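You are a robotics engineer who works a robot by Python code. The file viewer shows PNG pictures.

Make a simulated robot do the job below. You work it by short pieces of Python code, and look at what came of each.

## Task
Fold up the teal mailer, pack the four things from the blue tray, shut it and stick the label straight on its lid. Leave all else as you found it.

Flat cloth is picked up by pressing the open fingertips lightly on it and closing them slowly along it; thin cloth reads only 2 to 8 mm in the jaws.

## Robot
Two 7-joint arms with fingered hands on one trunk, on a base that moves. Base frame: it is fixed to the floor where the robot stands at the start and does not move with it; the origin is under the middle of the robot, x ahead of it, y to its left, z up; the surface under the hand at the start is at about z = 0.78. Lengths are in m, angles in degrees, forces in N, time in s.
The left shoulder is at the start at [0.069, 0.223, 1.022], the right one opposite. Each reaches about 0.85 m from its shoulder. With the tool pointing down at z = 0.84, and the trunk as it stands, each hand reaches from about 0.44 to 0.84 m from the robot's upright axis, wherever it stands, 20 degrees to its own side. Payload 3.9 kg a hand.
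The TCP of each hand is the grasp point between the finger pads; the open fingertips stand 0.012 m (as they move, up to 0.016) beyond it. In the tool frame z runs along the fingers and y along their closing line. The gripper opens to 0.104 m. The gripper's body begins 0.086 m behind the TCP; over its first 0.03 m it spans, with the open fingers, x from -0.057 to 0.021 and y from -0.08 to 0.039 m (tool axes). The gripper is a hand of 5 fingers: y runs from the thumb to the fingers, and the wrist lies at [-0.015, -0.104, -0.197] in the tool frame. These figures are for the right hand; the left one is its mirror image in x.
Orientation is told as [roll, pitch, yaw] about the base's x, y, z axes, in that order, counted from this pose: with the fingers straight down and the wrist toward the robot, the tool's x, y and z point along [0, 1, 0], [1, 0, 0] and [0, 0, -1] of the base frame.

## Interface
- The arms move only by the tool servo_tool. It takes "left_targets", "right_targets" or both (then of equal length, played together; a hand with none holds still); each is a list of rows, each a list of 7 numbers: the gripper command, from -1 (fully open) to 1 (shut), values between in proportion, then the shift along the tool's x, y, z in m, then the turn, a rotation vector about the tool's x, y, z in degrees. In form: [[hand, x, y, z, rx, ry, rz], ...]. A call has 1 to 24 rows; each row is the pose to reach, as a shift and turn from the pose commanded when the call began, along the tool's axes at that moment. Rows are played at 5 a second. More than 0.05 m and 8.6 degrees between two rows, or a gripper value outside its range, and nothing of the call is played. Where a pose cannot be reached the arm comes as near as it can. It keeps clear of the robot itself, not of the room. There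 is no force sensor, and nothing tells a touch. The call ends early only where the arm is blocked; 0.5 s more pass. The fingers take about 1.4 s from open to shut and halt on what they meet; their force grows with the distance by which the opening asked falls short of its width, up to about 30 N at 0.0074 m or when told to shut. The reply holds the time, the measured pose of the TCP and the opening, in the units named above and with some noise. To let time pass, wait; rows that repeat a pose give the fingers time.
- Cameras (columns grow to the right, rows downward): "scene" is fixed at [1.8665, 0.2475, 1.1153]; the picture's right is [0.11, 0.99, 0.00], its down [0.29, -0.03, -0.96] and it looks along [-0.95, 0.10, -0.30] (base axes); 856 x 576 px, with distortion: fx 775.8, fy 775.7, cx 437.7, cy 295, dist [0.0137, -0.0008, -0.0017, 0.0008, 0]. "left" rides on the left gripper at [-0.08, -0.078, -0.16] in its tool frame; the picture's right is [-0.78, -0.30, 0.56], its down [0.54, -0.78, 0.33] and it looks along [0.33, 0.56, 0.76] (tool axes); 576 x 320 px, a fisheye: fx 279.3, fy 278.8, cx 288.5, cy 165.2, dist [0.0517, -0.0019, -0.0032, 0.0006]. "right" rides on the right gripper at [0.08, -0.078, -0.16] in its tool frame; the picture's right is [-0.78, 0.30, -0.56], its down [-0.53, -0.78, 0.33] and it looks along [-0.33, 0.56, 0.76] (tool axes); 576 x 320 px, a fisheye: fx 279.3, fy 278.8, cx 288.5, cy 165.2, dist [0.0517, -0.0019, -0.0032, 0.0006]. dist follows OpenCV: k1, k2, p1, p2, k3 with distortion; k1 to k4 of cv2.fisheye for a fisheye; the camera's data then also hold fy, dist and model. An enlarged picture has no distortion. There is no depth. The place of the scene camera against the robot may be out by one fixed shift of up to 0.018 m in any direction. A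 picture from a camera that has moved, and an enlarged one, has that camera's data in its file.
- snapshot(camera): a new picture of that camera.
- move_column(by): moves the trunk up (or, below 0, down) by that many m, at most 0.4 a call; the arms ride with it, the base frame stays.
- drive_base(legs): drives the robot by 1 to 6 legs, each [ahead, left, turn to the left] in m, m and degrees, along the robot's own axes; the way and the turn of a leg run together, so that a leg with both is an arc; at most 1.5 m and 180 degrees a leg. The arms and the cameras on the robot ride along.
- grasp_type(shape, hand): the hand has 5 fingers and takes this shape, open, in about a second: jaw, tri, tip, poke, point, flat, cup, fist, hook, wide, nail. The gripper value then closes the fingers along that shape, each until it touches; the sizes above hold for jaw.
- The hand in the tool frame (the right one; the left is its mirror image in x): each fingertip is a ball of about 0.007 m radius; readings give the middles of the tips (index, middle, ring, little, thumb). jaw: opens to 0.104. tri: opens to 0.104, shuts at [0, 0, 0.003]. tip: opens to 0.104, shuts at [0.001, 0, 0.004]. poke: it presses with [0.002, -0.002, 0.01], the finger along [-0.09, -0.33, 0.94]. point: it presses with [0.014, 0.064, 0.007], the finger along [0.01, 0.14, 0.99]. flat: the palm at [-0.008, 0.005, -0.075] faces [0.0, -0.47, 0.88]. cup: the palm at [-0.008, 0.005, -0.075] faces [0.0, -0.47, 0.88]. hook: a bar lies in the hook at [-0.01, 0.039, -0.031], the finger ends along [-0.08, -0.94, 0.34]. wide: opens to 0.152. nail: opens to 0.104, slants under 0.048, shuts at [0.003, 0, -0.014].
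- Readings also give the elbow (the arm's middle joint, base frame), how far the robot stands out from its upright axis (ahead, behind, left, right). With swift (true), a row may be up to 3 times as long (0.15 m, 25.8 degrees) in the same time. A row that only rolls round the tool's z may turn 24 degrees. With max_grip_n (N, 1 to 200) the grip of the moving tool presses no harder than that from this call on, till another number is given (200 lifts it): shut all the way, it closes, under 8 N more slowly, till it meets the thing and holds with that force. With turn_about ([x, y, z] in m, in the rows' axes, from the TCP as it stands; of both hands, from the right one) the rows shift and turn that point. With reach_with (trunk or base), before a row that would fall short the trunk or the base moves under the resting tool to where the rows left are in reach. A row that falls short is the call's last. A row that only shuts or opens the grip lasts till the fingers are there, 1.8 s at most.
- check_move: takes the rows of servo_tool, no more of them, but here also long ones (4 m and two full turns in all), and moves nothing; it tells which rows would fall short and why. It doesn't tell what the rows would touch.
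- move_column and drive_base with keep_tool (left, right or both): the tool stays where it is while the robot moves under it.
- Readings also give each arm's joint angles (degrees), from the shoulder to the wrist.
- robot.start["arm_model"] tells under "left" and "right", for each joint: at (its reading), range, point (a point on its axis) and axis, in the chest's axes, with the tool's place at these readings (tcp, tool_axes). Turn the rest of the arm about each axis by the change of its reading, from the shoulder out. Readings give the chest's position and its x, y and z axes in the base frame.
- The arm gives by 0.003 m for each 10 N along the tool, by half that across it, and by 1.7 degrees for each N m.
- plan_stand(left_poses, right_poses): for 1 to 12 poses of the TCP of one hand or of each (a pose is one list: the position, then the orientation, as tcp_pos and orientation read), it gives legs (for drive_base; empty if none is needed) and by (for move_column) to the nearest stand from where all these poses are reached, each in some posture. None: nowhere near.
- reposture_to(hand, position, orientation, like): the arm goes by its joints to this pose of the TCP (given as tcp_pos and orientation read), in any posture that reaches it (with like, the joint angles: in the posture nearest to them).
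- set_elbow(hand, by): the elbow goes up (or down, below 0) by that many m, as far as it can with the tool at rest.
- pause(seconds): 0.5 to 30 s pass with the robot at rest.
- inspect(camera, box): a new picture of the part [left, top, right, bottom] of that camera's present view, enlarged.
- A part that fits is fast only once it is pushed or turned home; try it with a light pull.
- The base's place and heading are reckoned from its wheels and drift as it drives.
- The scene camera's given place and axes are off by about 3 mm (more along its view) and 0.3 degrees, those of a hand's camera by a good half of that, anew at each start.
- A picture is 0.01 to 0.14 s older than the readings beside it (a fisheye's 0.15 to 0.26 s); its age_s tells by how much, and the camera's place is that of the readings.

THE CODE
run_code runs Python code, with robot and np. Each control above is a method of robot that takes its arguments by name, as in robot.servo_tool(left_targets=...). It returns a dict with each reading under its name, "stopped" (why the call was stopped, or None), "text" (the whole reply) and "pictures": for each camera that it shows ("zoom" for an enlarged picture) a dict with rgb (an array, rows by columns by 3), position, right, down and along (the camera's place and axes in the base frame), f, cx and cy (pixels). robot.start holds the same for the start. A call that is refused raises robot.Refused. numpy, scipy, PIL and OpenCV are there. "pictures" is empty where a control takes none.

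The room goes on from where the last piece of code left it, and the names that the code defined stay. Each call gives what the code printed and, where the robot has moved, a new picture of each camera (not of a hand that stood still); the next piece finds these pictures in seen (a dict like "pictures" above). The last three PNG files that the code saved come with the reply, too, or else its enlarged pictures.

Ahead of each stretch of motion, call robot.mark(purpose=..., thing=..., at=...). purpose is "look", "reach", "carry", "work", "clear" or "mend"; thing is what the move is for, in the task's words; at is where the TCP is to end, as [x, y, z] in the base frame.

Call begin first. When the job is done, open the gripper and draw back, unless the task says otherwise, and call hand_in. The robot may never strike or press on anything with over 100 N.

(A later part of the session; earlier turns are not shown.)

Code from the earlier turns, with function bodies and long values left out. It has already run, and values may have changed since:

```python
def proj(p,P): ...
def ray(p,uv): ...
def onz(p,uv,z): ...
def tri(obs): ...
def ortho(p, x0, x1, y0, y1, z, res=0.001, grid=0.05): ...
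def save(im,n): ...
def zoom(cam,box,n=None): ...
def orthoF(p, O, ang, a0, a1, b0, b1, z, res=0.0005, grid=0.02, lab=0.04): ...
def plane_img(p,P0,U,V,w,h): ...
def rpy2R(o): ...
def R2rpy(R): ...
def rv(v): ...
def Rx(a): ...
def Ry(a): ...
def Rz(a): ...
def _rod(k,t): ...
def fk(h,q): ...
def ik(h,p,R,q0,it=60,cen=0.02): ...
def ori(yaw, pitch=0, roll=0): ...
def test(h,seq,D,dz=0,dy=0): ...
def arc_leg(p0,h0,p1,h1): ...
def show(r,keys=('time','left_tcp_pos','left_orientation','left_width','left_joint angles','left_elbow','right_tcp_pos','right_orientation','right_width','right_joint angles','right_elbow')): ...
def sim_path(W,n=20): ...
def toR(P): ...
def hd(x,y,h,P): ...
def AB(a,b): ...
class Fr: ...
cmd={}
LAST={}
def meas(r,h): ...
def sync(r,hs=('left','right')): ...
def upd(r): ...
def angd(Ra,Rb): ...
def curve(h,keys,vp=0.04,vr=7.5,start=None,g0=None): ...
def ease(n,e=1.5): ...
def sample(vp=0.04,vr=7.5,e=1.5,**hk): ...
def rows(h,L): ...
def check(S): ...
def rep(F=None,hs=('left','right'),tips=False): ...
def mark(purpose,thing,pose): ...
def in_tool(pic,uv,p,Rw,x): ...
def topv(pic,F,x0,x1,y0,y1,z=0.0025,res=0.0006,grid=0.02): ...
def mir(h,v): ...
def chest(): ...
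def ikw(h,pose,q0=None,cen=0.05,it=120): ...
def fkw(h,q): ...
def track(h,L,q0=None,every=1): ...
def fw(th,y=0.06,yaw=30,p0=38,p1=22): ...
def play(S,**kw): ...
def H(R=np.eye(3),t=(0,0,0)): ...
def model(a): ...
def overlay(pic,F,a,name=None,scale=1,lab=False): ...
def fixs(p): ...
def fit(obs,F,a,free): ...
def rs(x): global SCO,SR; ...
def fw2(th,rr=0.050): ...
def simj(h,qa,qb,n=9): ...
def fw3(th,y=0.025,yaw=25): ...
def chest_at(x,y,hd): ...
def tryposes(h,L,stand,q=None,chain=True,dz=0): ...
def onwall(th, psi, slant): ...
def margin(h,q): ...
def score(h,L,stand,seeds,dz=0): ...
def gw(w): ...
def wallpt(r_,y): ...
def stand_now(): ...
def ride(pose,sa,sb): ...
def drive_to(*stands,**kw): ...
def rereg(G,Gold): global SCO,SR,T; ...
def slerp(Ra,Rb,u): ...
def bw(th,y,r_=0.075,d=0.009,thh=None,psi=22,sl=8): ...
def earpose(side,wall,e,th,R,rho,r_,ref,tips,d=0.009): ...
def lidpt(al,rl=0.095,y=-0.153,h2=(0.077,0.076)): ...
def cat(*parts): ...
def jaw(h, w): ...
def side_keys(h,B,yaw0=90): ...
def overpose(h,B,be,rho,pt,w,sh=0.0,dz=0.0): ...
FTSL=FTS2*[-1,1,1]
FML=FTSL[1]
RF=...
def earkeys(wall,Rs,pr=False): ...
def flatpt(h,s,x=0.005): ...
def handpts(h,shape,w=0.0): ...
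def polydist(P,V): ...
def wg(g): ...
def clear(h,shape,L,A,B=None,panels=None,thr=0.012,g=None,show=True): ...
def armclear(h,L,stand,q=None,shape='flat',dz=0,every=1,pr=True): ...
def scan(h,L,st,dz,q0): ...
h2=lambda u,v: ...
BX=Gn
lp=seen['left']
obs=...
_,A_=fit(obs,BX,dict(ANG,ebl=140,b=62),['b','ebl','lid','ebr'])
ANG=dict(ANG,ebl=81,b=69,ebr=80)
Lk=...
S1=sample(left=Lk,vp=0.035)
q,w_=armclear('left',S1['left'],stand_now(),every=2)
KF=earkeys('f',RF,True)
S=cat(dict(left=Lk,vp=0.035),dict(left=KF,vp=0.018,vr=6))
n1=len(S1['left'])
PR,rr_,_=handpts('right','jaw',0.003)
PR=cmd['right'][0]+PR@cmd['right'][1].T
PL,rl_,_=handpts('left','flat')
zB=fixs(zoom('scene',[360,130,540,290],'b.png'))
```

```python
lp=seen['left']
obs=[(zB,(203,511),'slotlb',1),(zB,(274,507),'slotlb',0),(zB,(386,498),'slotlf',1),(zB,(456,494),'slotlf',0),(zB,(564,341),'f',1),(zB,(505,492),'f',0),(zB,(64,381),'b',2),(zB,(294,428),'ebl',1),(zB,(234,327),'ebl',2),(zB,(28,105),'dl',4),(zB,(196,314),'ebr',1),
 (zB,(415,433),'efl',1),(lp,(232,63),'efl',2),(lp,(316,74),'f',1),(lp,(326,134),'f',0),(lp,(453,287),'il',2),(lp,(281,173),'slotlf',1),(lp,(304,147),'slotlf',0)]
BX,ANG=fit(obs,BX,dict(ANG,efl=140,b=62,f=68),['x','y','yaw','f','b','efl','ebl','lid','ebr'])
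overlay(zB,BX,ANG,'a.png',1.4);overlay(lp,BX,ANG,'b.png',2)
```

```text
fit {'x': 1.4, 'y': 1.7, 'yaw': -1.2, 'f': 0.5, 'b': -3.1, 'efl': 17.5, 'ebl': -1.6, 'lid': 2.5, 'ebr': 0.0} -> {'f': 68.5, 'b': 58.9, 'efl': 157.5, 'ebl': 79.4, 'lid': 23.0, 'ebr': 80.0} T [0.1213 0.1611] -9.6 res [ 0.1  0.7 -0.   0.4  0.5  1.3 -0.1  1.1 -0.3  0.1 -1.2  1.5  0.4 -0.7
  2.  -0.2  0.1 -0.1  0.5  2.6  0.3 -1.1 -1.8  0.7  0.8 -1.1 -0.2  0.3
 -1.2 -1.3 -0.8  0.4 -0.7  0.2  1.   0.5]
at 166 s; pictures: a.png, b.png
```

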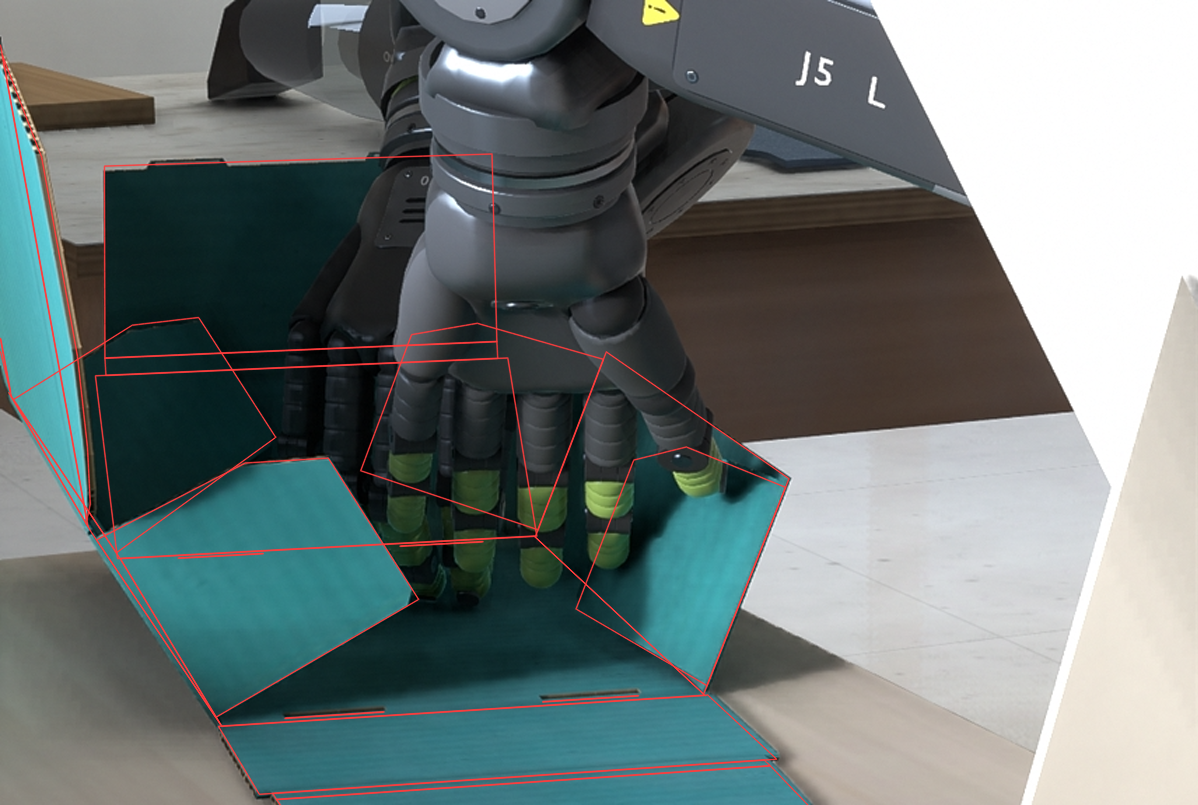

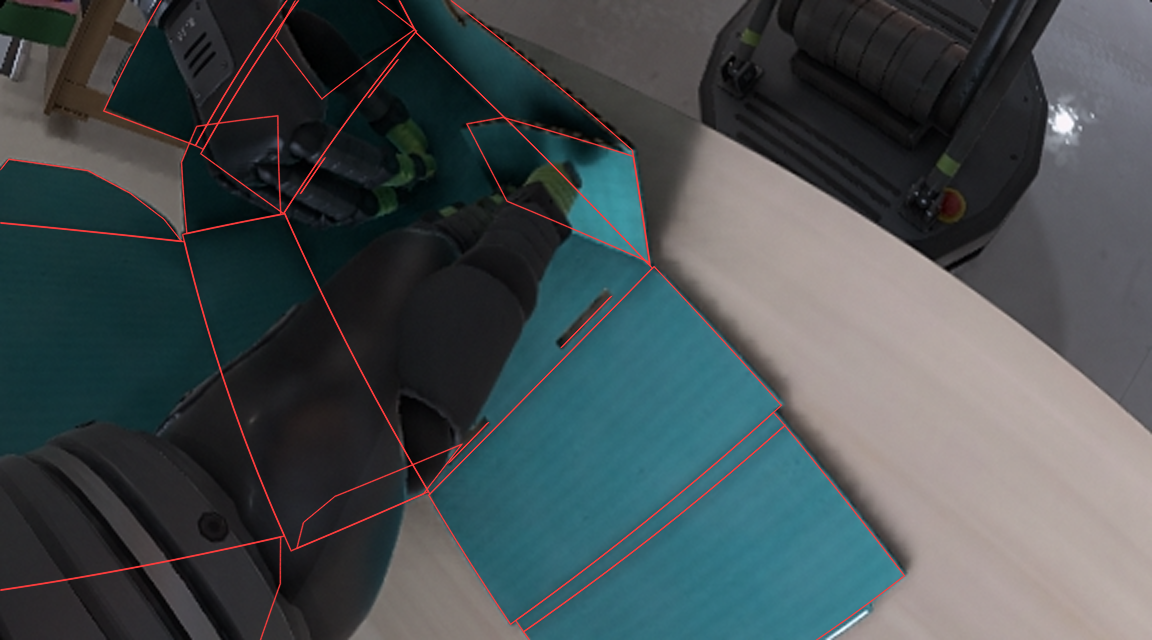

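```python
def rollpose(h,B,th,be,rho,pt,w,x0=-0.03,tilt=0,yaw=90,d=0.0085,ref=0,sh=0):
    sy=-1 if h=='right' else 1
    t=np.radians(th);b=np.radians(be)
    dirv=lambda a:np.array([np.cos(a),np.sin(a)])
    c=np.array([0.1185-sh,0.00125])+0.0767*dirv(t)+0.0065*dirv(t+b/2)
    v,z=c+rho*dirv(t+b)+d*dirv(t+b-np.pi/2)
    tip=mir(h,[[0.006,-0.011][ref],w/2+0.007,0.0035])
    return (*B.pose([x0,sy*v,z],Ry(-tilt)@ori(-sy*yaw,pt),tip),gw(w))
AU=dict(ANG,f=91,b=91,lid=25,efl=82,ebl=82,efr=90,ebr=90)
def rollkeys(h,B,x0,tl,yaw=90):
    K=[]
    for th,be in ((60,42),(75,45),(90,48),(90,65),(90,85),(90,100),(90,115),(90,130),(90,145),(90,160),(90,172)):
        rho=np.interp(be,[25,90,172],[0.053,0.053,0.046]);pt=np.interp(be,[42,85,115,172],[28,22,14,0])
        v=0.1185-0.0065*np.sin(np.radians(be/2))-rho*np.sin(np.radians(be))+0.0085*np.cos(np.radians(be))
        w=np.clip((0.1285-v)/np.cos(np.radians(pt))-0.014,0.0,0.09) if be>=85 else np.interp(be,[42,85],[0.08,0.064])
        K.append((th,be,rollpose(h,B,th,be,rho,pt,w,x0,tl*np.interp(be,[100,172],[1,0.5]),yaw)))
    return K
for x0,tl,yaw in ((-0.03,0,90),(-0.03,15,90),(-0.035,20,90),(-0.025,22,90)):
    print(x0,tl,yaw)
    for th,be,k in rollkeys('right',BX,x0,tl,yaw):
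        res=clear('right','jaw',[k],dict(AU,sr=th,rr=be/2,ir=be/2),thr=0.006,show=False)[0]
        print('   ',th,be,round(wg(k[2]),3),res)
```

```text
-0.03 0 90
    60 42 0.08 ['dr-fing -5', 'ir-fing 0']
    75 45 0.079 ['dr-fing -12', 'ir-fing 0']
    90 48 0.078 ['lid-fing -4', 'dr-palm -16', 'ir-fing 0']
    90 65 0.071 ['lid-fing -3', 'dr-palm -15', 'ir-fing 0']
    90 85 0.058 ['efr-thumb 4', 'lid-fing -2', 'dr-palm -13', 'sr-thumb 2', 'rr-thumb 5', 'ir-fing 0']
    90 100 0.057 ['efr-thumb 4', 'lid-palm -2', 'dr-palm -12', 'sr-thumb 2', 'ir-fing 0']
    90 115 0.053 ['efr-thumb 3', 'lid-palm 2', 'dr-palm -11', 'sr-thumb 2', 'ir-fing 0']
    90 130 0.046 ['efr-thumb 3', 'lid-palm 5', 'dr-palm -10', 'sr-thumb 2', 'ir-fing 0']
    90 145 0.037 ['efr-thumb 3', 'dr-palm -11', 'sr-thumb 2', 'ir-fing 0']
    90 160 0.027 ['efr-thumb 3', 'dr-palm -10', 'sr-thumb 2', 'ir-fing 0']
    90 172 0.017 ['efr-thumb 3', 'dr-palm -10', 'sr-thumb 2', 'ir-fing 0']
-0.03 15 90
    60 42 0.08 ['dr-fing 4', 'ir-fing 1']
    75 45 0.079 ['dr-fing 1', 'ir-fing 1']
    90 48 0.078 ['lid-fing 4', 'dr-fing 0', 'ir-fing 1']
    90 65 0.071 ['dr-fing 2', 'ir-fing 1']
    90 85 0.058 ['efr-thumb 5', 'sr-thumb 2', 'rr-thumb 4', 'ir-fing 1']
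    90 100 0.057 ['efr-thumb 4', 'sr-thumb 2', 'ir-fing 1']
    90 115 0.053 ['efr-thumb 3', 'sr-thumb 2', 'ir-fing 1']
    90 130 0.046 ['efr-thumb 3', 'sr-thumb 2', 'ir-fing 1']
    90 145 0.037 ['efr-thumb 3', 'sr-thumb 2', 'ir-fing 0']
    90 160 0.027 ['efr-thumb 3', 'sr-thumb 2', 'ir-fing 0']
    90 172 0.017 ['efr-thumb 3', 'sr-thumb 2', 'ir-fing 0']
-0.035 20 90
    60 42 0.08 ['ir-fing 1']
    75 45 0.079 ['ir-fing 1']
    90 48 0.078 ['ir-fing 1']
    90 65 0.071 ['ir-fing 1']
    90 85 0.058 ['efr-thumb 5', 'sr-thumb 2', 'rr-thumb 3', 'ir-fing 1']
    90 100 0.057 ['efr-thumb 4', 'sr-thumb 2', 'ir-fing 1']
    90 115 0.053 ['efr-thumb 3', 'sr-thumb 2', 'ir-fing 1']
    90 130 0.046 ['efr-thumb 3', 'sr-thumb 2', 'ir-fing 1']
    90 145 0.037 ['efr-thumb 3', 'sr-thumb 2', 'ir-fing 0']
    90 160 0.027 ['efr-thumb 3', 'sr-thumb 2', 'ir-fing 0']
    90 172 0.017 ['efr-thumb 3', 'sr-thumb 2', 'ir-fing 0']
-0.025 22 90
    60 42 0.08 ['dr-fing 5', 'ir-fing 1']
    75 45 0.079 ['dr-fing 3', 'ir-fing 1']
    90 48 0.078 ['lid-fing 5', 'dr-fing 3', 'ir-fing 1']
    90 65 0.071 ['dr-fing 6', 'ir-fing 1']
    90 85 0.058 ['sr-thumb 2', 'rr-thumb 3', 'ir-fing 1']
    90 100 0.057 ['efr-thumb 4', 'sr-thumb 2', 'ir-fing 1']
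    90 115 0.053 ['efr-thumb 3', 'sr-thumb 2', 'ir-fing 1']
    90 130 0.046 ['efr-thumb 3', 'sr-thumb 2', 'ir-fing 1']
    90 145 0.037 ['efr-thumb 3', 'sr-thumb 2', 'ir-fing 0']
    90 160 0.027 ['efr-thumb 3', 'sr-thumb 2', 'ir-fing 0']
    90 172 0.017 ['efr-thumb 3', 'sr-thumb 2', 'ir-fing 0']
at 166 s; pictures: none, as the robot has not moved
```

```python
def presspose(x,z,yaw=-80,y=0.127): return BX.pose([x,y,z],ori(yaw,28),flatpt('left',0.016,0.0085))
Lk=[BX.pose([-0.022,0.07,0.062],ori(-98,-13),FML),BX.pose([0.0,0.07,0.097],ori(-90,2),FML),presspose(0.024,0.104)]
Lp=[presspose(0.022,0.091),presspose(0.003,0.083),presspose(0.0,0.072,y=0.126),presspose(0.0,0.059,y=0.125)]
JI=lambda h,w:mir(h,[0.006,w/2+0.007,0.0035])
Rk=[(*BX.pose([-0.035,-0.03,0.10],ori(66,0),JI('right',0.01)),gw(0.01)),(*BX.pose([-0.035,-0.09,0.166],Ry(-6)@ori(78,0),JI('right',0.04)),gw(0.04)),(*BX.pose([-0.033,-0.165,0.166],Ry(-14)@ori(87,14),JI('right',0.07)),gw(0.07)),
    rollpose('right',BX,50,40,0.058,28,0.08,-0.032,18,d=0.016)]
S1=sample(left=Lk,right=Rk,vp=0.035);check(S1)
A0=dict(ANG,efl=82,f=70)
print('R');clear('right','jaw',S1['right'],A0,thr=0.012)
e=157
for k in S1['left']:
    while e>82 and not clear('left','flat',[k],dict(A0,efl=e-2),panels=['efl'],thr=0.0,show=False)[0]: e-=2
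    print(e,clear('left','flat',[k],dict(A0,efl=e),thr=0.008,show=False)[0],end=' | ')
print();q,_=armclear('left',S1['left']+Lp,stand_now(),every=4);track('right',S1['right']+[k[2] for k in rollkeys('right',BX,-0.032,18)],every=4)
for k in Lp: print((BX.l(k[0]+FTSL@k[1].T)*1000).round().tolist())
print('hands',[round(1000*(np.linalg.norm((a[0]+PL@a[1].T)[:,None]-(b[0]+handpts('right','jaw',wg(b[2]))[0]@b[1].T)[None],axis=2)-rl_[:,None]-rr_[None]).min()) for a,b in zip(S1['left'],S1['right'])])
```

```text
check(12 rows): every row is in reach
R
  0 ['base-fing 11']
  10 ['ir-fing 10']
  11 ['ir-fing 11']
147 ['efl-fing 2'] | 129 ['efl-fing 1'] | 125 ['efl-fing 1'] | 81 [] | 81 [] | 81 [] | 81 [] | 81 [] | 81 [] | 81 [] | 81 [] | 81 [] | 
  0 [ 51.  42. -44. 100.  81. -96. -60.] err 0.000 m 19 elb [-0.06  0.57  0.19] wr [0.16 0.38 0.27] sign 136 table 143
  4 [ 50.  47. -40.  95.  94. -88. -60.] err 0.000 m 27 elb [-0.07  0.6   0.2 ] wr [0.17 0.43 0.27] sign 121 table 153
  8 [ 41.  47. -34.  90. 106. -77. -67.] err 0.000 m 38 elb [-0.1   0.6   0.18] wr [0.17 0.48 0.22] sign 97 table 132
  12 [ 33.  43. -29.  85. 111. -71. -75.] err 0.000 m 43 elb [-0.12  0.59  0.14] wr [0.17 0.48 0.16] sign 89 table 96
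  15 [ 27.  43. -28.  86. 110. -69. -79.] err 0.000 m 45 elb [-0.14  0.59  0.13] wr [0.15 0.49 0.12] sign 91 table 79
  0 [ 46.  24. -58. 111.  45. -73.   9.] err 0.000 0.0 elb [-0.11 -0.2   0.13] wr [0.04 0.05 0.22]
  4 [ 59.  32. -51. 120.  66. -82.   3.] err 0.000 0.0 elb [-0.09 -0.24  0.2 ] wr [ 0.03 -0.    0.34]
  8 [ 43.  60. -33. 123.  96. -63. -41.] err 0.000 0.0 elb [-0.22 -0.35  0.23] wr [ 0.   -0.17  0.33]
  12 [ 26.  57. -26. 114. 112. -55. -76.] err 0.000 0.0 elb [-0.26 -0.34  0.19] wr [ 0.01 -0.21  0.24]
  16 [ 37.  45. -43. 117.  84. -51. -51.] err 0.000 0.0 elb [-0.19 -0.29  0.16] wr [ 0.02 -0.09  0.23]
  20 [ 43.  41. -51. 116.  70. -62. -35.] err 0.000 0.0 elb [-0.16 -0.28  0.16] wr [ 0.03 -0.06  0.23]
  22 [ 47.  39. -53. 114.  69. -69. -31.] err 0.000 0.0 elb [-0.15 -0.27  0.17] wr [ 0.04 -0.05  0.24]
[[12.0, 67.0, 97.0], [34.0, 60.0, 99.0], [55.0, 73.0, 98.0], [74.0, 101.0, 98.0], [-23.0, 107.0, 98.0]]
[[-7.0, 67.0, 89.0], [15.0, 60.0, 91.0], [36.0, 73.0, 90.0], [55.0, 101.0, 90.0], [-42.0, 107.0, 90.0]]
[[-10.0, 66.0, 78.0], [12.0, 59.0, 80.0], [33.0, 72.0, 79.0], [52.0, 100.0, 79.0], [-45.0, 106.0, 79.0]]
[[-10.0, 65.0, 65.0], [12.0, 58.0, 67.0], [33.0, 71.0, 66.0], [52.0, 99.0, 66.0], [-45.0, 105.0, 66.0]]
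hands [44, 61, 77, 95, 121, 150, 173, 201, 224, 234, 238, 238]
at 166 s; pictures: scene
```

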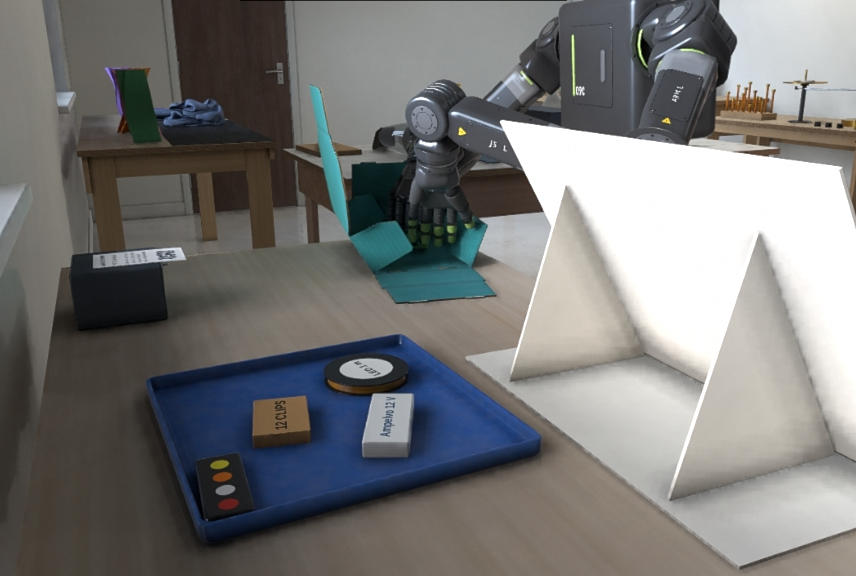

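```python
mark('reach','teal mailer: left ears\' top edges and right side wall',Lk[-1])
play(S1);rep(BX,tips=True)
zB=fixs(zoom('scene',[360,130,540,290],'a.png'))
```

```text
left t 169.7 tcp [ 13.4 140.4  44.9] dev mm [ 0.5 -1.   0.7] deg 0.3 w 0.0001 q [ 32  39 -22  86 106 -76 -72] elb [-0.12  0.57  0.13]
   tips [[14.1, 65.1, 112.2], [37.8, 58.5, 111.6], [58.3, 72.3, 112.1], [75.7, 101.0, 112.8], [-21.7, 104.9, 111.9]]
right t 169.7 tcp [ -23.  -231.2  107.3] dev mm [-2.6 -2.1 -0.6] deg 0.2 w 0.0785 q [ 17  56 -14 112 113 -62 -79] elb [-0.28 -0.33  0.18]
   tips [[-34.5, -187.7, 122.9], [-17.8, -188.2, 128.2], [-2.9, -188.5, 137.8], [6.6, -195.5, 153.5], [-15.2, -272.3, 83.3]]
at 170 s; pictures: scene, right, left, a.png
```

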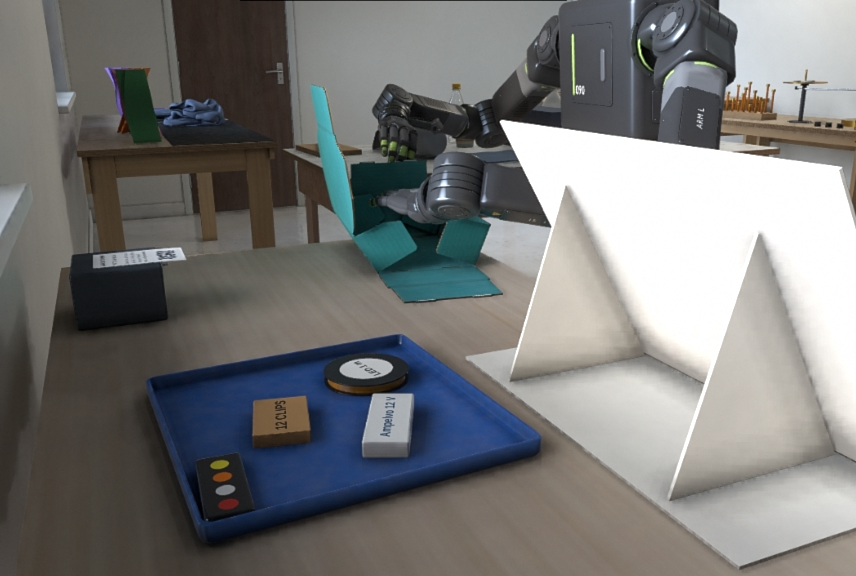

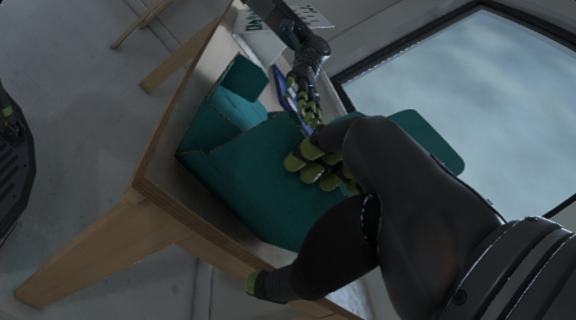

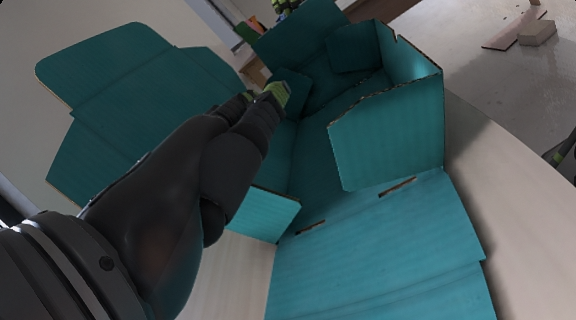

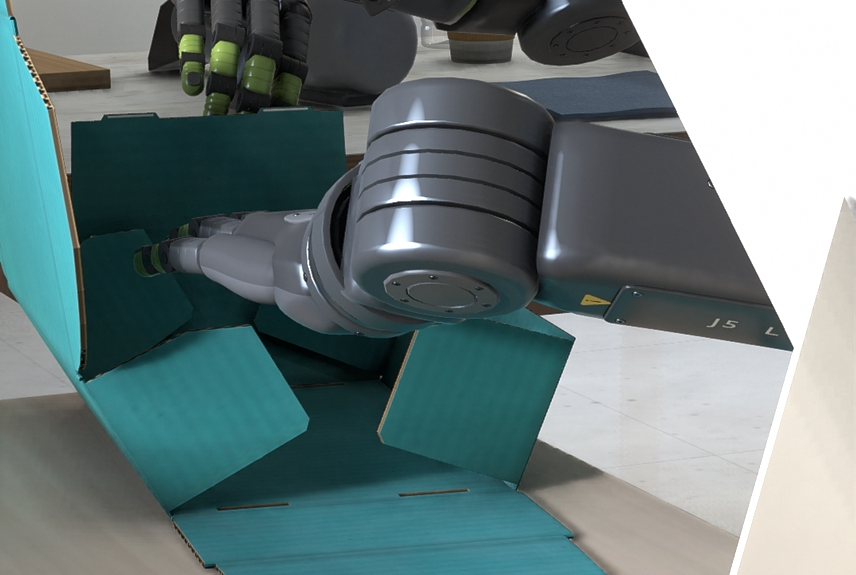

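```python
lp=seen['left'];rp=seen['right']
obs=[(zB,(217,509),'slotlb',1),(zB,(289,505),'slotlb',0),(zB,(399,495),'slotlf',1),(zB,(468,491),'slotlf',0),(zB,(574,339),'f',1),(zB,(517,488),'f',0),(zB,(80,380),'b',2),(zB,(251,327),'ebl',2),(zB,(49,105),'dl',4),(zB,(192,314),'ebr',1),
 (zB,(378,442),'efl',1),(zB,(342,112),'ir',1),(lp,(328,127),'efl',2),(lp,(443,73),'f',1),(lp,(444,168),'f',0),(lp,(297,233),'slotlb',1),(lp,(325,223),'slotlb',0),(lp,(379,196),'slotlf',1),(lp,(414,179),'slotlf',0),(lp,(300,202),'ebl',2),(lp,(375,20),'f',2),(rp,(176,155),'sr',0),(rp,(207,153),'ir',(0,1))]
BX,ANG=fit(obs[:-1],BX,dict(ANG,efl=80),['x','y','yaw','f','b','efl','ebl','lid','ebr','sr'])
overlay(zB,BX,ANG,'a.png',1.4);overlay(lp,BX,ANG,'b.png',2);overlay(rp,BX,ANG,'c.png',2)
m=model(ANG);print((m['efl']*1000).round().tolist(),(m['ebl']*1000).round().tolist())
```

```text
fit {'x': -3.0, 'y': -3.5, 'yaw': 1.8, 'f': -1.0, 'b': 10.6, 'efl': 0.7, 'ebl': -5.0, 'lid': -17.0, 'ebr': -13.1, 'sr': -2.8} -> {'f': 67.5, 'b': 69.5, 'efl': 80.7, 'ebl': 74.3, 'lid': 6.0, 'ebr': 67.0, 'sr': 48.4} T [0.1178 0.1581] -7.8 res [  0.    0.7  -0.9   0.2  -0.1   1.1  -0.7   0.7   0.5  -0.3  -2.    1.4
  12.3  -7.3  14.5   7.5  -0.3  -0.8  -0.3   8.5   0.1  -0.5  -0.3  -0.3
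  -0.2   0.3  -1.1  -2.4  -1.4   0.2  -1.3   1.3  -0.3  -1.1  -0.1   0.5
   1.1  -0.4 -33.4 -10.8  -0.3  -4.8  -0.2   0. ]
[[-80.0, 117.0, 4.0], [-12.0, 129.0, 32.0], [-33.0, 129.0, 82.0], [-58.0, 125.0, 85.0], [-107.0, 117.0, 68.0]] [[80.0, 117.0, 4.0], [13.0, 137.0, 29.0], [32.0, 137.0, 80.0], [56.0, 131.0, 83.0], [104.0, 117.0, 69.0]]
at 170 s; pictures: a.png, b.png, c.png
```

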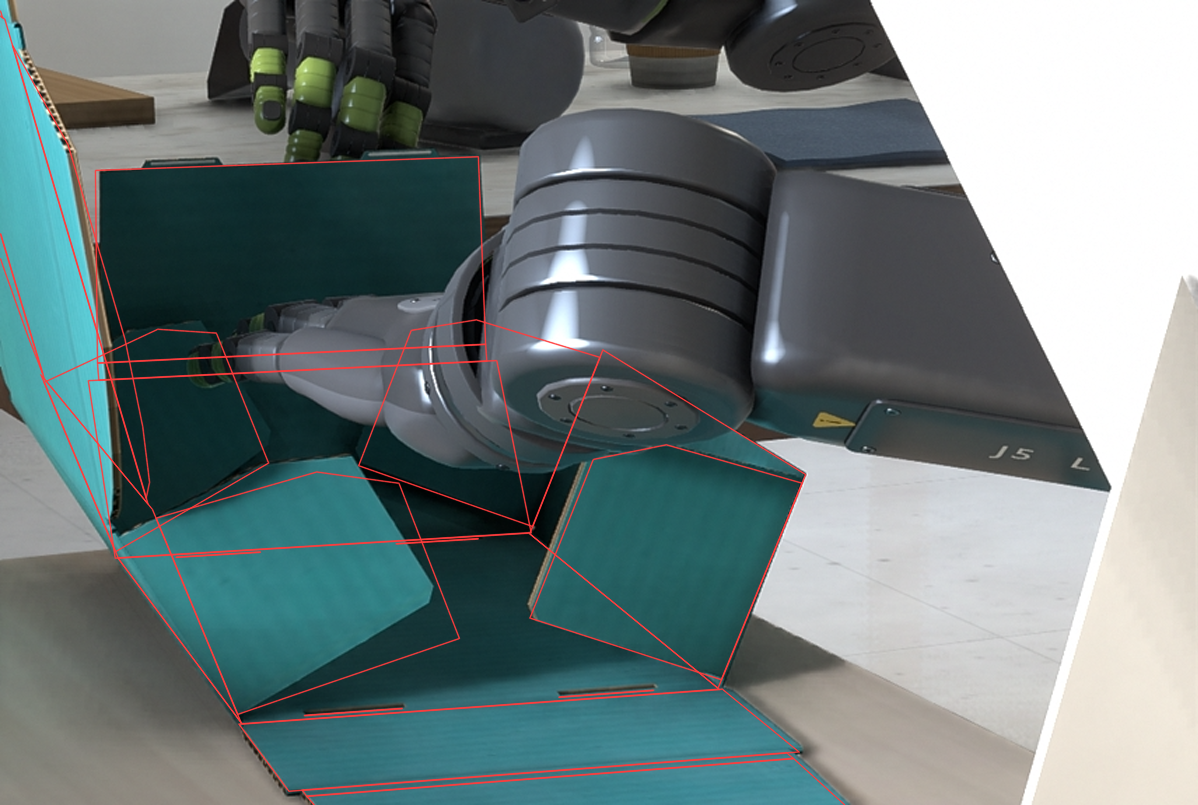

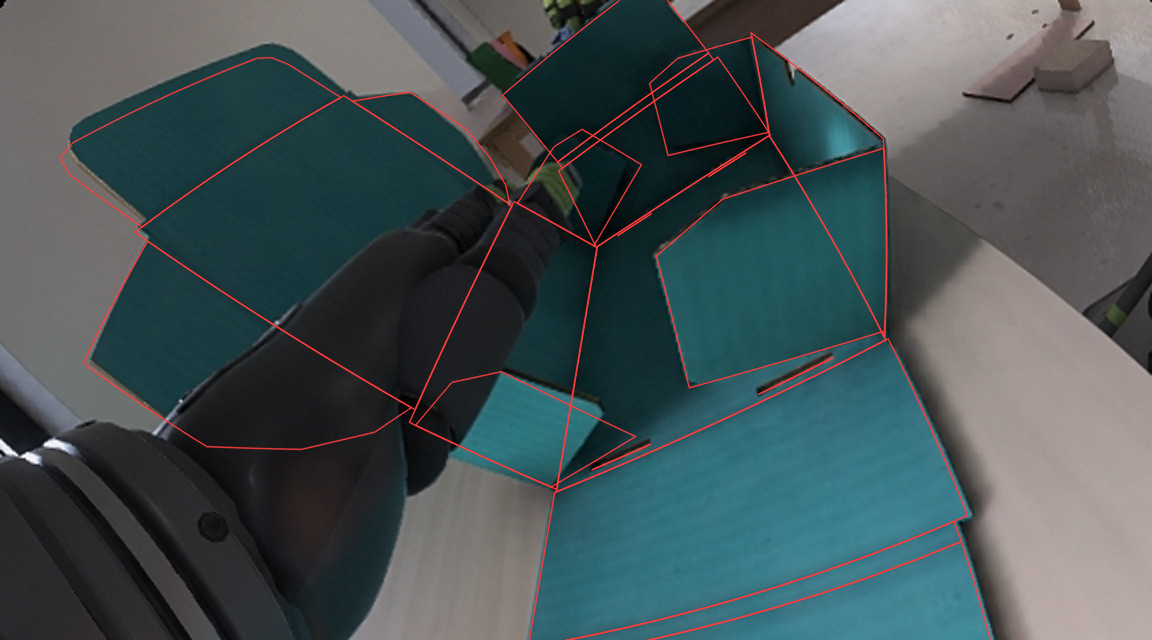

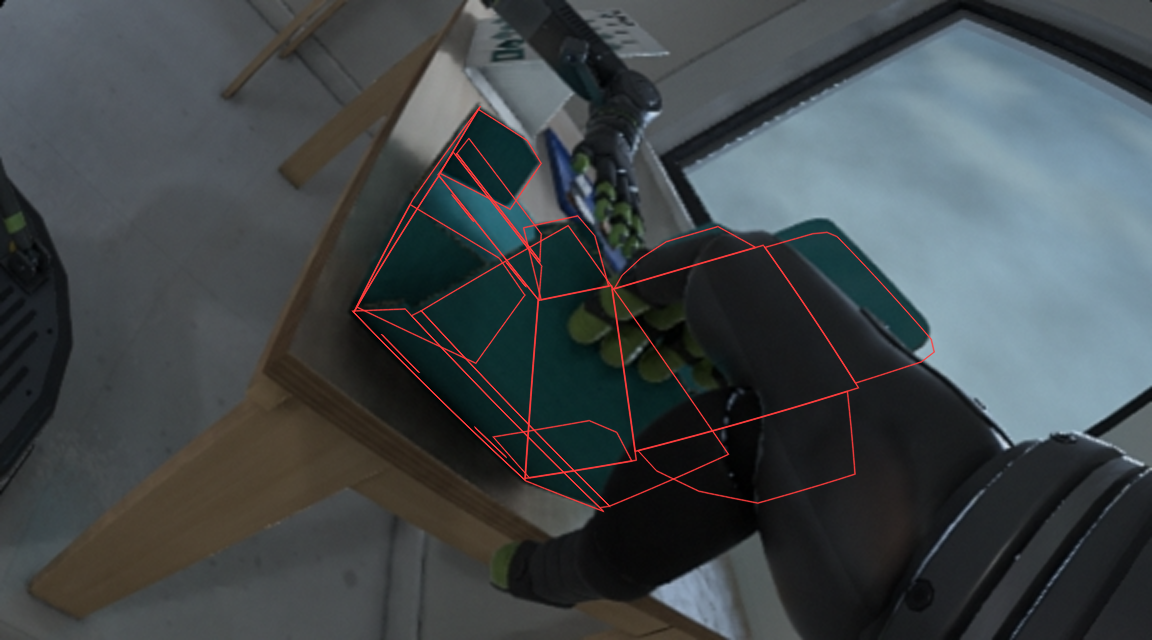

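```python
obs[19]=(lp,(302,203),'ebl',1)
BX,ANG=fit(obs[:-1],BX,dict(ANG,b=60,lid=21,ebl=80,ebr=80),['x','y','yaw','f','b','efl','ebl','lid','ebr','sr'])
m=model(ANG);print((m['efl']*1000).round().tolist(),(m['ebl']*1000).round().tolist())
assert 56<ANG['b']<66 and 74<ANG['ebl']<88
Lp=[presspose(0.02,0.091),presspose(0.001,0.084),presspose(-0.002,0.072,y=0.126),presspose(-0.002,0.059,y=0.125)]
mark('work','teal mailer: press the left ears down to stand the walls upright',Lp[-1])
S=sample(left=Lp,vp=0.009);play(S);rep(BX,tips=True)
zB=fixs(zoom('scene',[360,130,540,290],'a.png'))
```

```text
fit {'x': 0.0, 'y': 0.4, 'yaw': 0.1, 'f': 0.1, 'b': -0.7, 'efl': 0.4, 'ebl': 0.2, 'lid': 1.0, 'ebr': -1.7, 'sr': 0.2} -> {'f': 67.6, 'b': 59.3, 'efl': 81.1, 'ebl': 80.2, 'lid': 22.0, 'ebr': 78.3, 'sr': 48.6} T [0.1179 0.1585] -7.7 res [ 0.3  0.8 -0.6  0.3  0.2  1.2 -0.4  0.8  0.6 -0.3 -1.8  1.4  0.8 -0.7
  0.2 -0.9  0.5  2.4  0.3 -1.3  0.1 -0.5 -0.4 -0.4 -0.2  0.2 -1.  -2.3
 -1.2  0.3 -1.3  1.6 -0.2 -0.8  0.1  0.7  1.3 -0.2  0.7  0.4 -0.5 -4.6
 -0.   0.1]
[[-80.0, 117.0, 4.0], [-12.0, 129.0, 32.0], [-33.0, 129.0, 82.0], [-58.0, 125.0, 85.0], [-106.0, 117.0, 68.0]] [[81.0, 117.0, 4.0], [17.0, 130.0, 41.0], [45.0, 130.0, 88.0], [70.0, 126.0, 87.0], [116.0, 117.0, 63.0]]
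left t 171.8 tcp [-10.7 138.7  12.8] dev mm [ 2.5 -0.6 13.6] deg 1.3 w 0.0001 q [ 22  40 -20  91 106 -71 -74] elb [-0.15  0.58  0.12]
   tips [[-9.5, 65.1, 81.8], [14.2, 58.6, 81.4], [34.6, 72.4, 81.5], [51.5, 100.6, 83.6], [-38.9, 104.2, 85.5]]
right t 171.8 tcp [ -28.6 -227.8  106.3] dev mm [-3.7 -2.4 -1.6] deg 0.5 w 0.0785 q [ 17  56 -15 112 114 -62 -80] elb [-0.28 -0.33  0.17]
   tips [[-39.1, -184.0, 122.0], [-22.5, -185.0, 127.3], [-7.6, -185.6, 136.9], [1.7, -192.9, 152.6], [-21.7, -269.0, 82.2]]
at 172 s; pictures: scene, left, a.png
```

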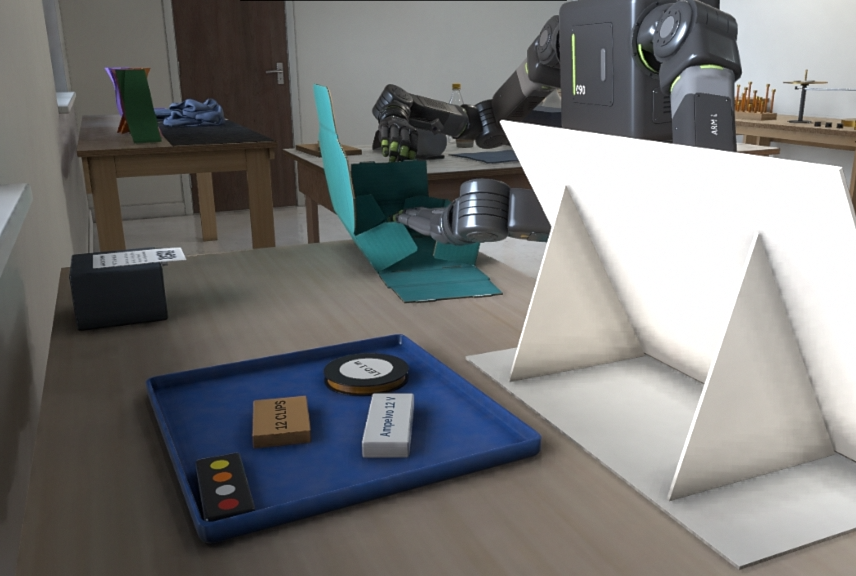

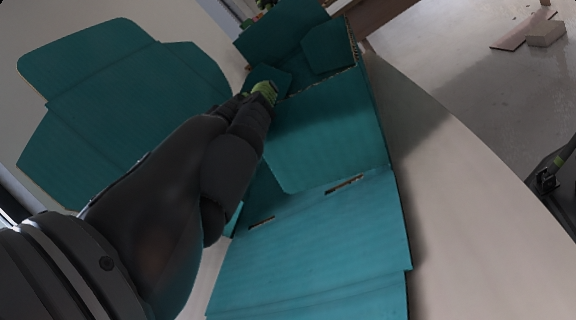

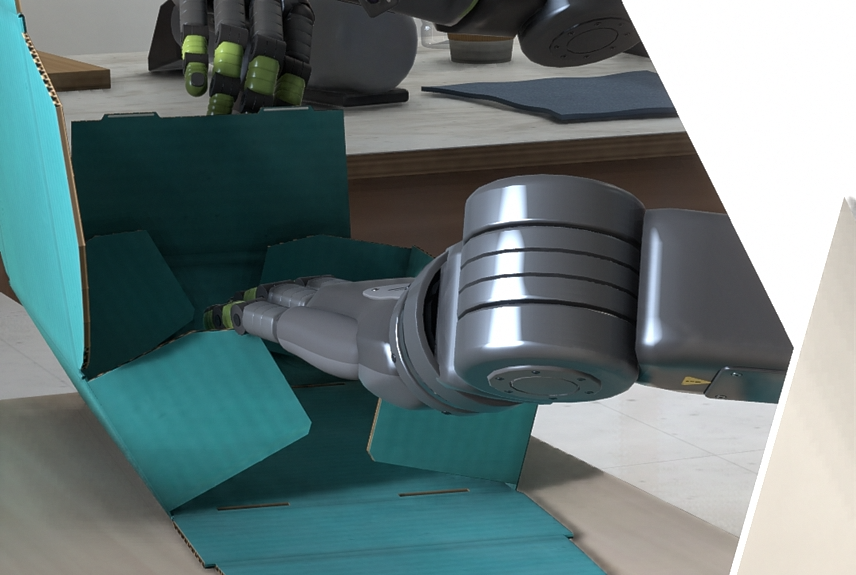

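```python
lp=seen['left']
zC=fixs(zoom('scene',[390,190,490,260],'a.png'))
zl=zoom('left',[200,10,440,250],'b.png')
zr=zoom('right',[200,20,380,170],'c.png')
print(LAST['left_fingertips'])
```

```text
[[-0.0122, 0.0971, -0.0248], [0.0099, 0.1062, -0.0192], [0.0325, 0.0976, -0.0242], [0.0542, 0.0771, -0.038], [-0.034, 0.0607, -0.0494]]
at 172 s; pictures: a.png, b.png, c.png
```

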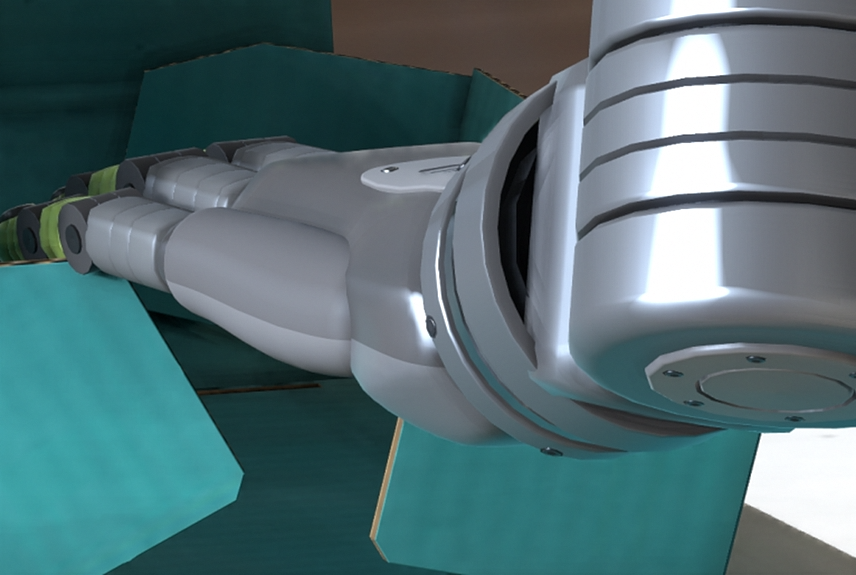

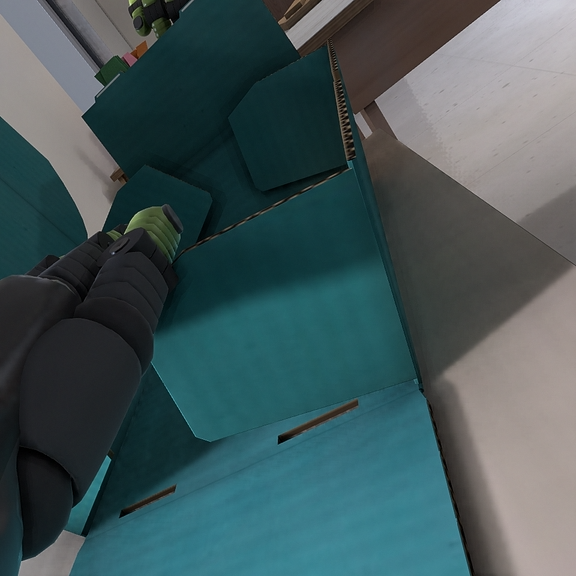

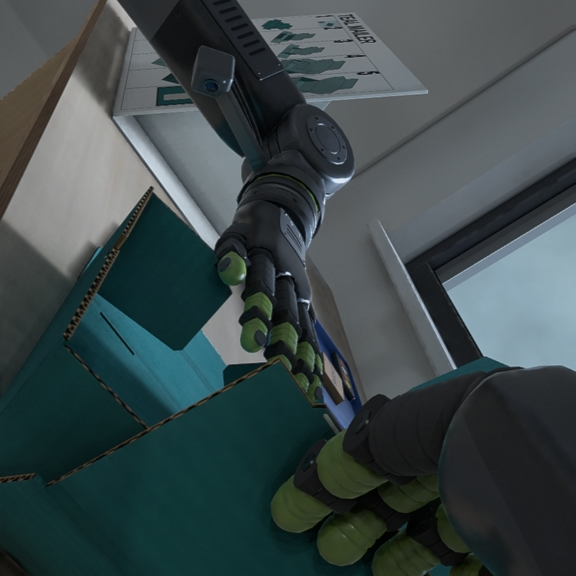

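```python
pm,Rm=meas(LAST,'left');Bt=Rm.T@(BX.w([0.047,0.129,0.087])-pm);print(Bt)
Rp=ori(-80,28)
def earpt(th,u=0.0735,r=0.057): t=np.radians(th);return np.array([0.079+r*np.cos(t)-u*np.sin(t),0.129,0.00125+r*np.sin(t)+u*np.cos(t)])
def bpose(P,roll): return BX.pose(P,ori(-80,28,roll),Bt)
for ro in (10,-10): k=bpose(earpt(60),ro);print(ro,(BX.l(k[0]+FTSL@k[1].T)*1000).round().tolist())
```

```text
[ 0.05495768  0.05367155 -0.05500584]
10 [[-11.0, 67.0, 68.0], [11.0, 60.0, 73.0], [32.0, 73.0, 77.0], [50.0, 100.0, 81.0], [-45.0, 106.0, 64.0]]
-10 [[-13.0, 66.0, 91.0], [9.0, 60.0, 89.0], [30.0, 73.0, 85.0], [48.0, 100.0, 81.0], [-47.0, 106.0, 97.0]]
at 172 s; pictures: none, as the robot has not moved
```

```python
dn=np.array([0,0,-0.002])
Lk=[bpose(earpt(60)+dn,-2),bpose(earpt(66)+dn,-8),bpose(earpt(72)+dn,-13),bpose(earpt(78)+dn,-16)]
mark('mend','teal mailer: draw the back-left ear forward to raise the back wall',Lk[-1])
S=sample(left=Lk,vp=0.008,vr=3);print(len(S['left']));play(S);rep(BX,('left',),tips=True)
zB=fixs(zoom('scene',[360,130,540,290],'a.png'));zr=zoom('right',[200,20,380,170],'c.png')
```

```text
8
left t 174.0 tcp [-56.2 139.9  19.6] dev mm [0.7 2.4 5.1] deg 0.4 w 0.0001 q [ 21  43 -21  94 110 -76 -61] elb [-0.16  0.6   0.12]
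   tips [[-36.8, 68.5, 88.3], [-14.2, 61.6, 81.7], [5.6, 75.1, 75.8], [21.7, 103.2, 69.4], [-74.4, 110.0, 96.0]]
at 174 s; pictures: scene, left, a.png, c.png
```

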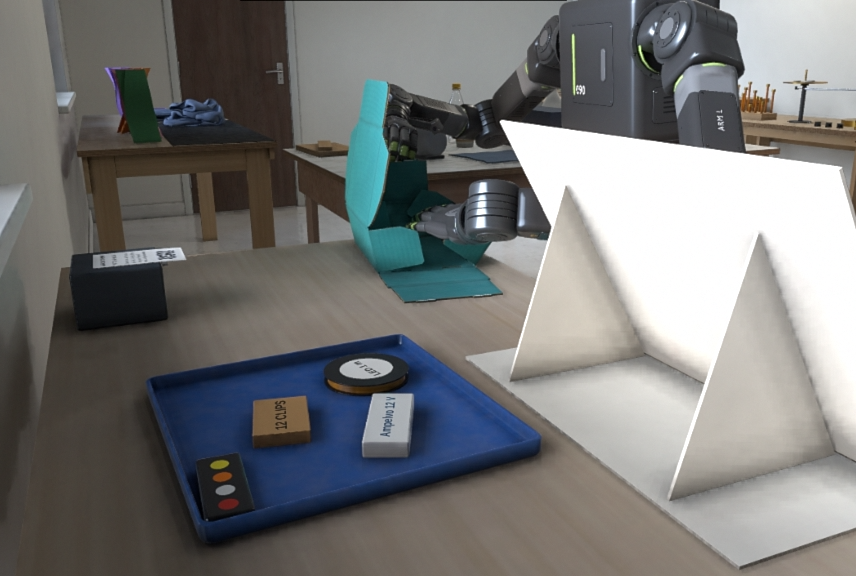

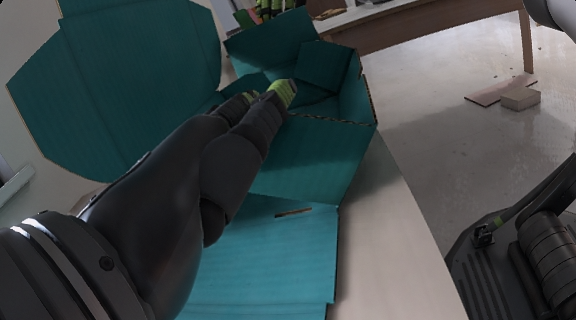

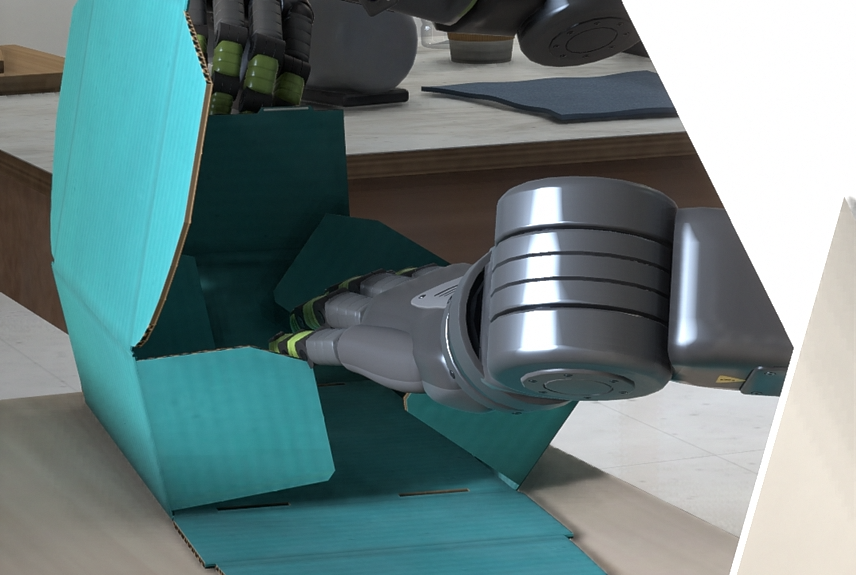

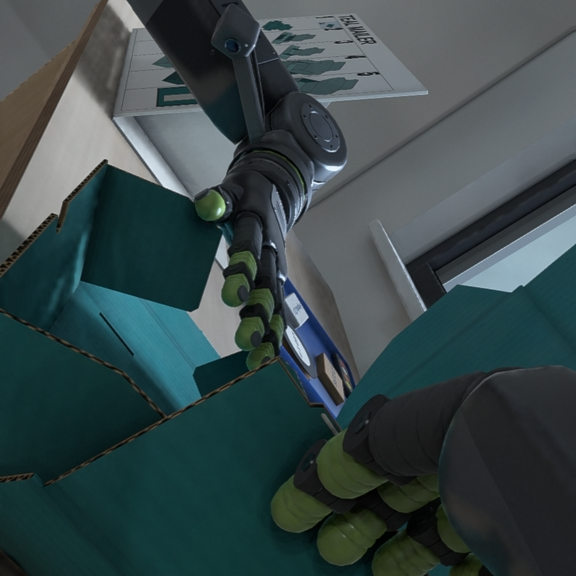

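```python
lp=seen['left']
obs=[(zB,(217,509),'slotlb',1),(zB,(289,505),'slotlb',0),(zB,(399,495),'slotlf',1),(zB,(468,491),'slotlf',0),(zB,(517,488),'f',0),(zB,(135,350),'b',2),(zB,(248,348),'ebl',3),(zB,(335,477),'ebl',1),(zB,(210,85),'dl',4),(zB,(326,214),'efr',2),(zB,(377,220),'efr',3),(lp,(377,126),'f',1),(lp,(356,49),'f',2),(zB,(342,112),'ir',1)]
BX,ANG=fit(obs,BX,dict(ANG,b=81,f=50),['x','y','yaw','f','b','ebl','lid','efr'])
overlay(zB,BX,ANG,'a.png',1.4);overlay(lp,BX,ANG,'b.png',2)
JL=lambda w:np.array([-0.0425,w/2+0.0095,-0.0125])
def fp(x,y,z,w=0.02,yaw=92,pt=24,tl=0): return (*BX.pose([x,y,z],Ry(-tl)@ori(yaw,pt),JL(w)),gw(w))
Rk=[fp(-0.085,-0.185,0.135,0.055,91,27,10),fp(-0.142,-0.14,0.085,0.025),fp(-0.142,-0.095,0.054)]
Rp_=[fp(-0.115,-0.092,0.056),fp(-0.0895,-0.092,0.058)]
S=cat(dict(right=Rk,vp=0.035),dict(right=Rp_,vp=0.015));check(S);track('right',S['right'],every=2)
clear('right','jaw',S['right'],ANG,thr=0.01)
```

```text
fit {'x': 0.1, 'y': 0.7, 'yaw': 0.1, 'f': 2.4, 'b': -3.6, 'ebl': -8.7, 'lid': 1.7, 'efr': -12.5} -> {'f': 52.4, 'b': 77.4, 'ebl': 71.5, 'lid': 23.8, 'efr': 81.5} T [0.1181 0.1592] -7.6 res [ 0.4  1.  -0.5  0.5  0.4  1.4 -0.2  0.9 -1.6  1.6 -1.3  2.6  1.6 -0.8
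  0.3  0.8 -0.1  0.6  1.4 -1.3 -0.4 -1.  -0.2 -1.9  0.  -2.7 -0.5 -0.3]
check(13 rows): every row is in reach
  0 [ 15.  57. -14. 114. 113. -62. -78.] err 0.000 0.0 elb [-0.29 -0.34  0.18] wr [-0.01 -0.24  0.23]
  2 [  3.  62.  -9. 124. 115. -58. -74.] err 0.000 0.0 elb [-0.33 -0.35  0.2 ] wr [-0.05 -0.22  0.23]
  4 [  0.  63. -15. 133. 107. -54. -63.] err 0.000 0.0 elb [-0.33 -0.35  0.2 ] wr [-0.09 -0.17  0.21]
  6 [  8.  53. -30. 132.  91. -54. -51.] err 0.000 0.0 elb [-0.31 -0.32  0.15] wr [-0.09 -0.11  0.18]
  8 [ 10.  49. -33. 130.  88. -55. -50.] err 0.000 0.0 elb [-0.3  -0.3   0.13] wr [-0.08 -0.1   0.17]
  10 [ 15.  47. -34. 126.  89. -57. -51.] err 0.000 0.0 elb [-0.28 -0.29  0.13] wr [-0.05 -0.1   0.17]
  12 [ 18.  45. -34. 122.  91. -59. -52.] err 0.000 0.0 elb [-0.26 -0.29  0.13] wr [-0.03 -0.1   0.18]
  0 ['ir-fing 5']
  1 ['ir-fing 6']
  7 ['f-fing 8']
  8 ['f-fing 2']
  9 ['f-fing -8']
  10 ['f-fing -9']
  11 ['f-fing -6', 'ir-palm 3']
  12 ['f-fing -8', 'ir-palm -3']
at 174 s; pictures: scene, a.png, b.png
```

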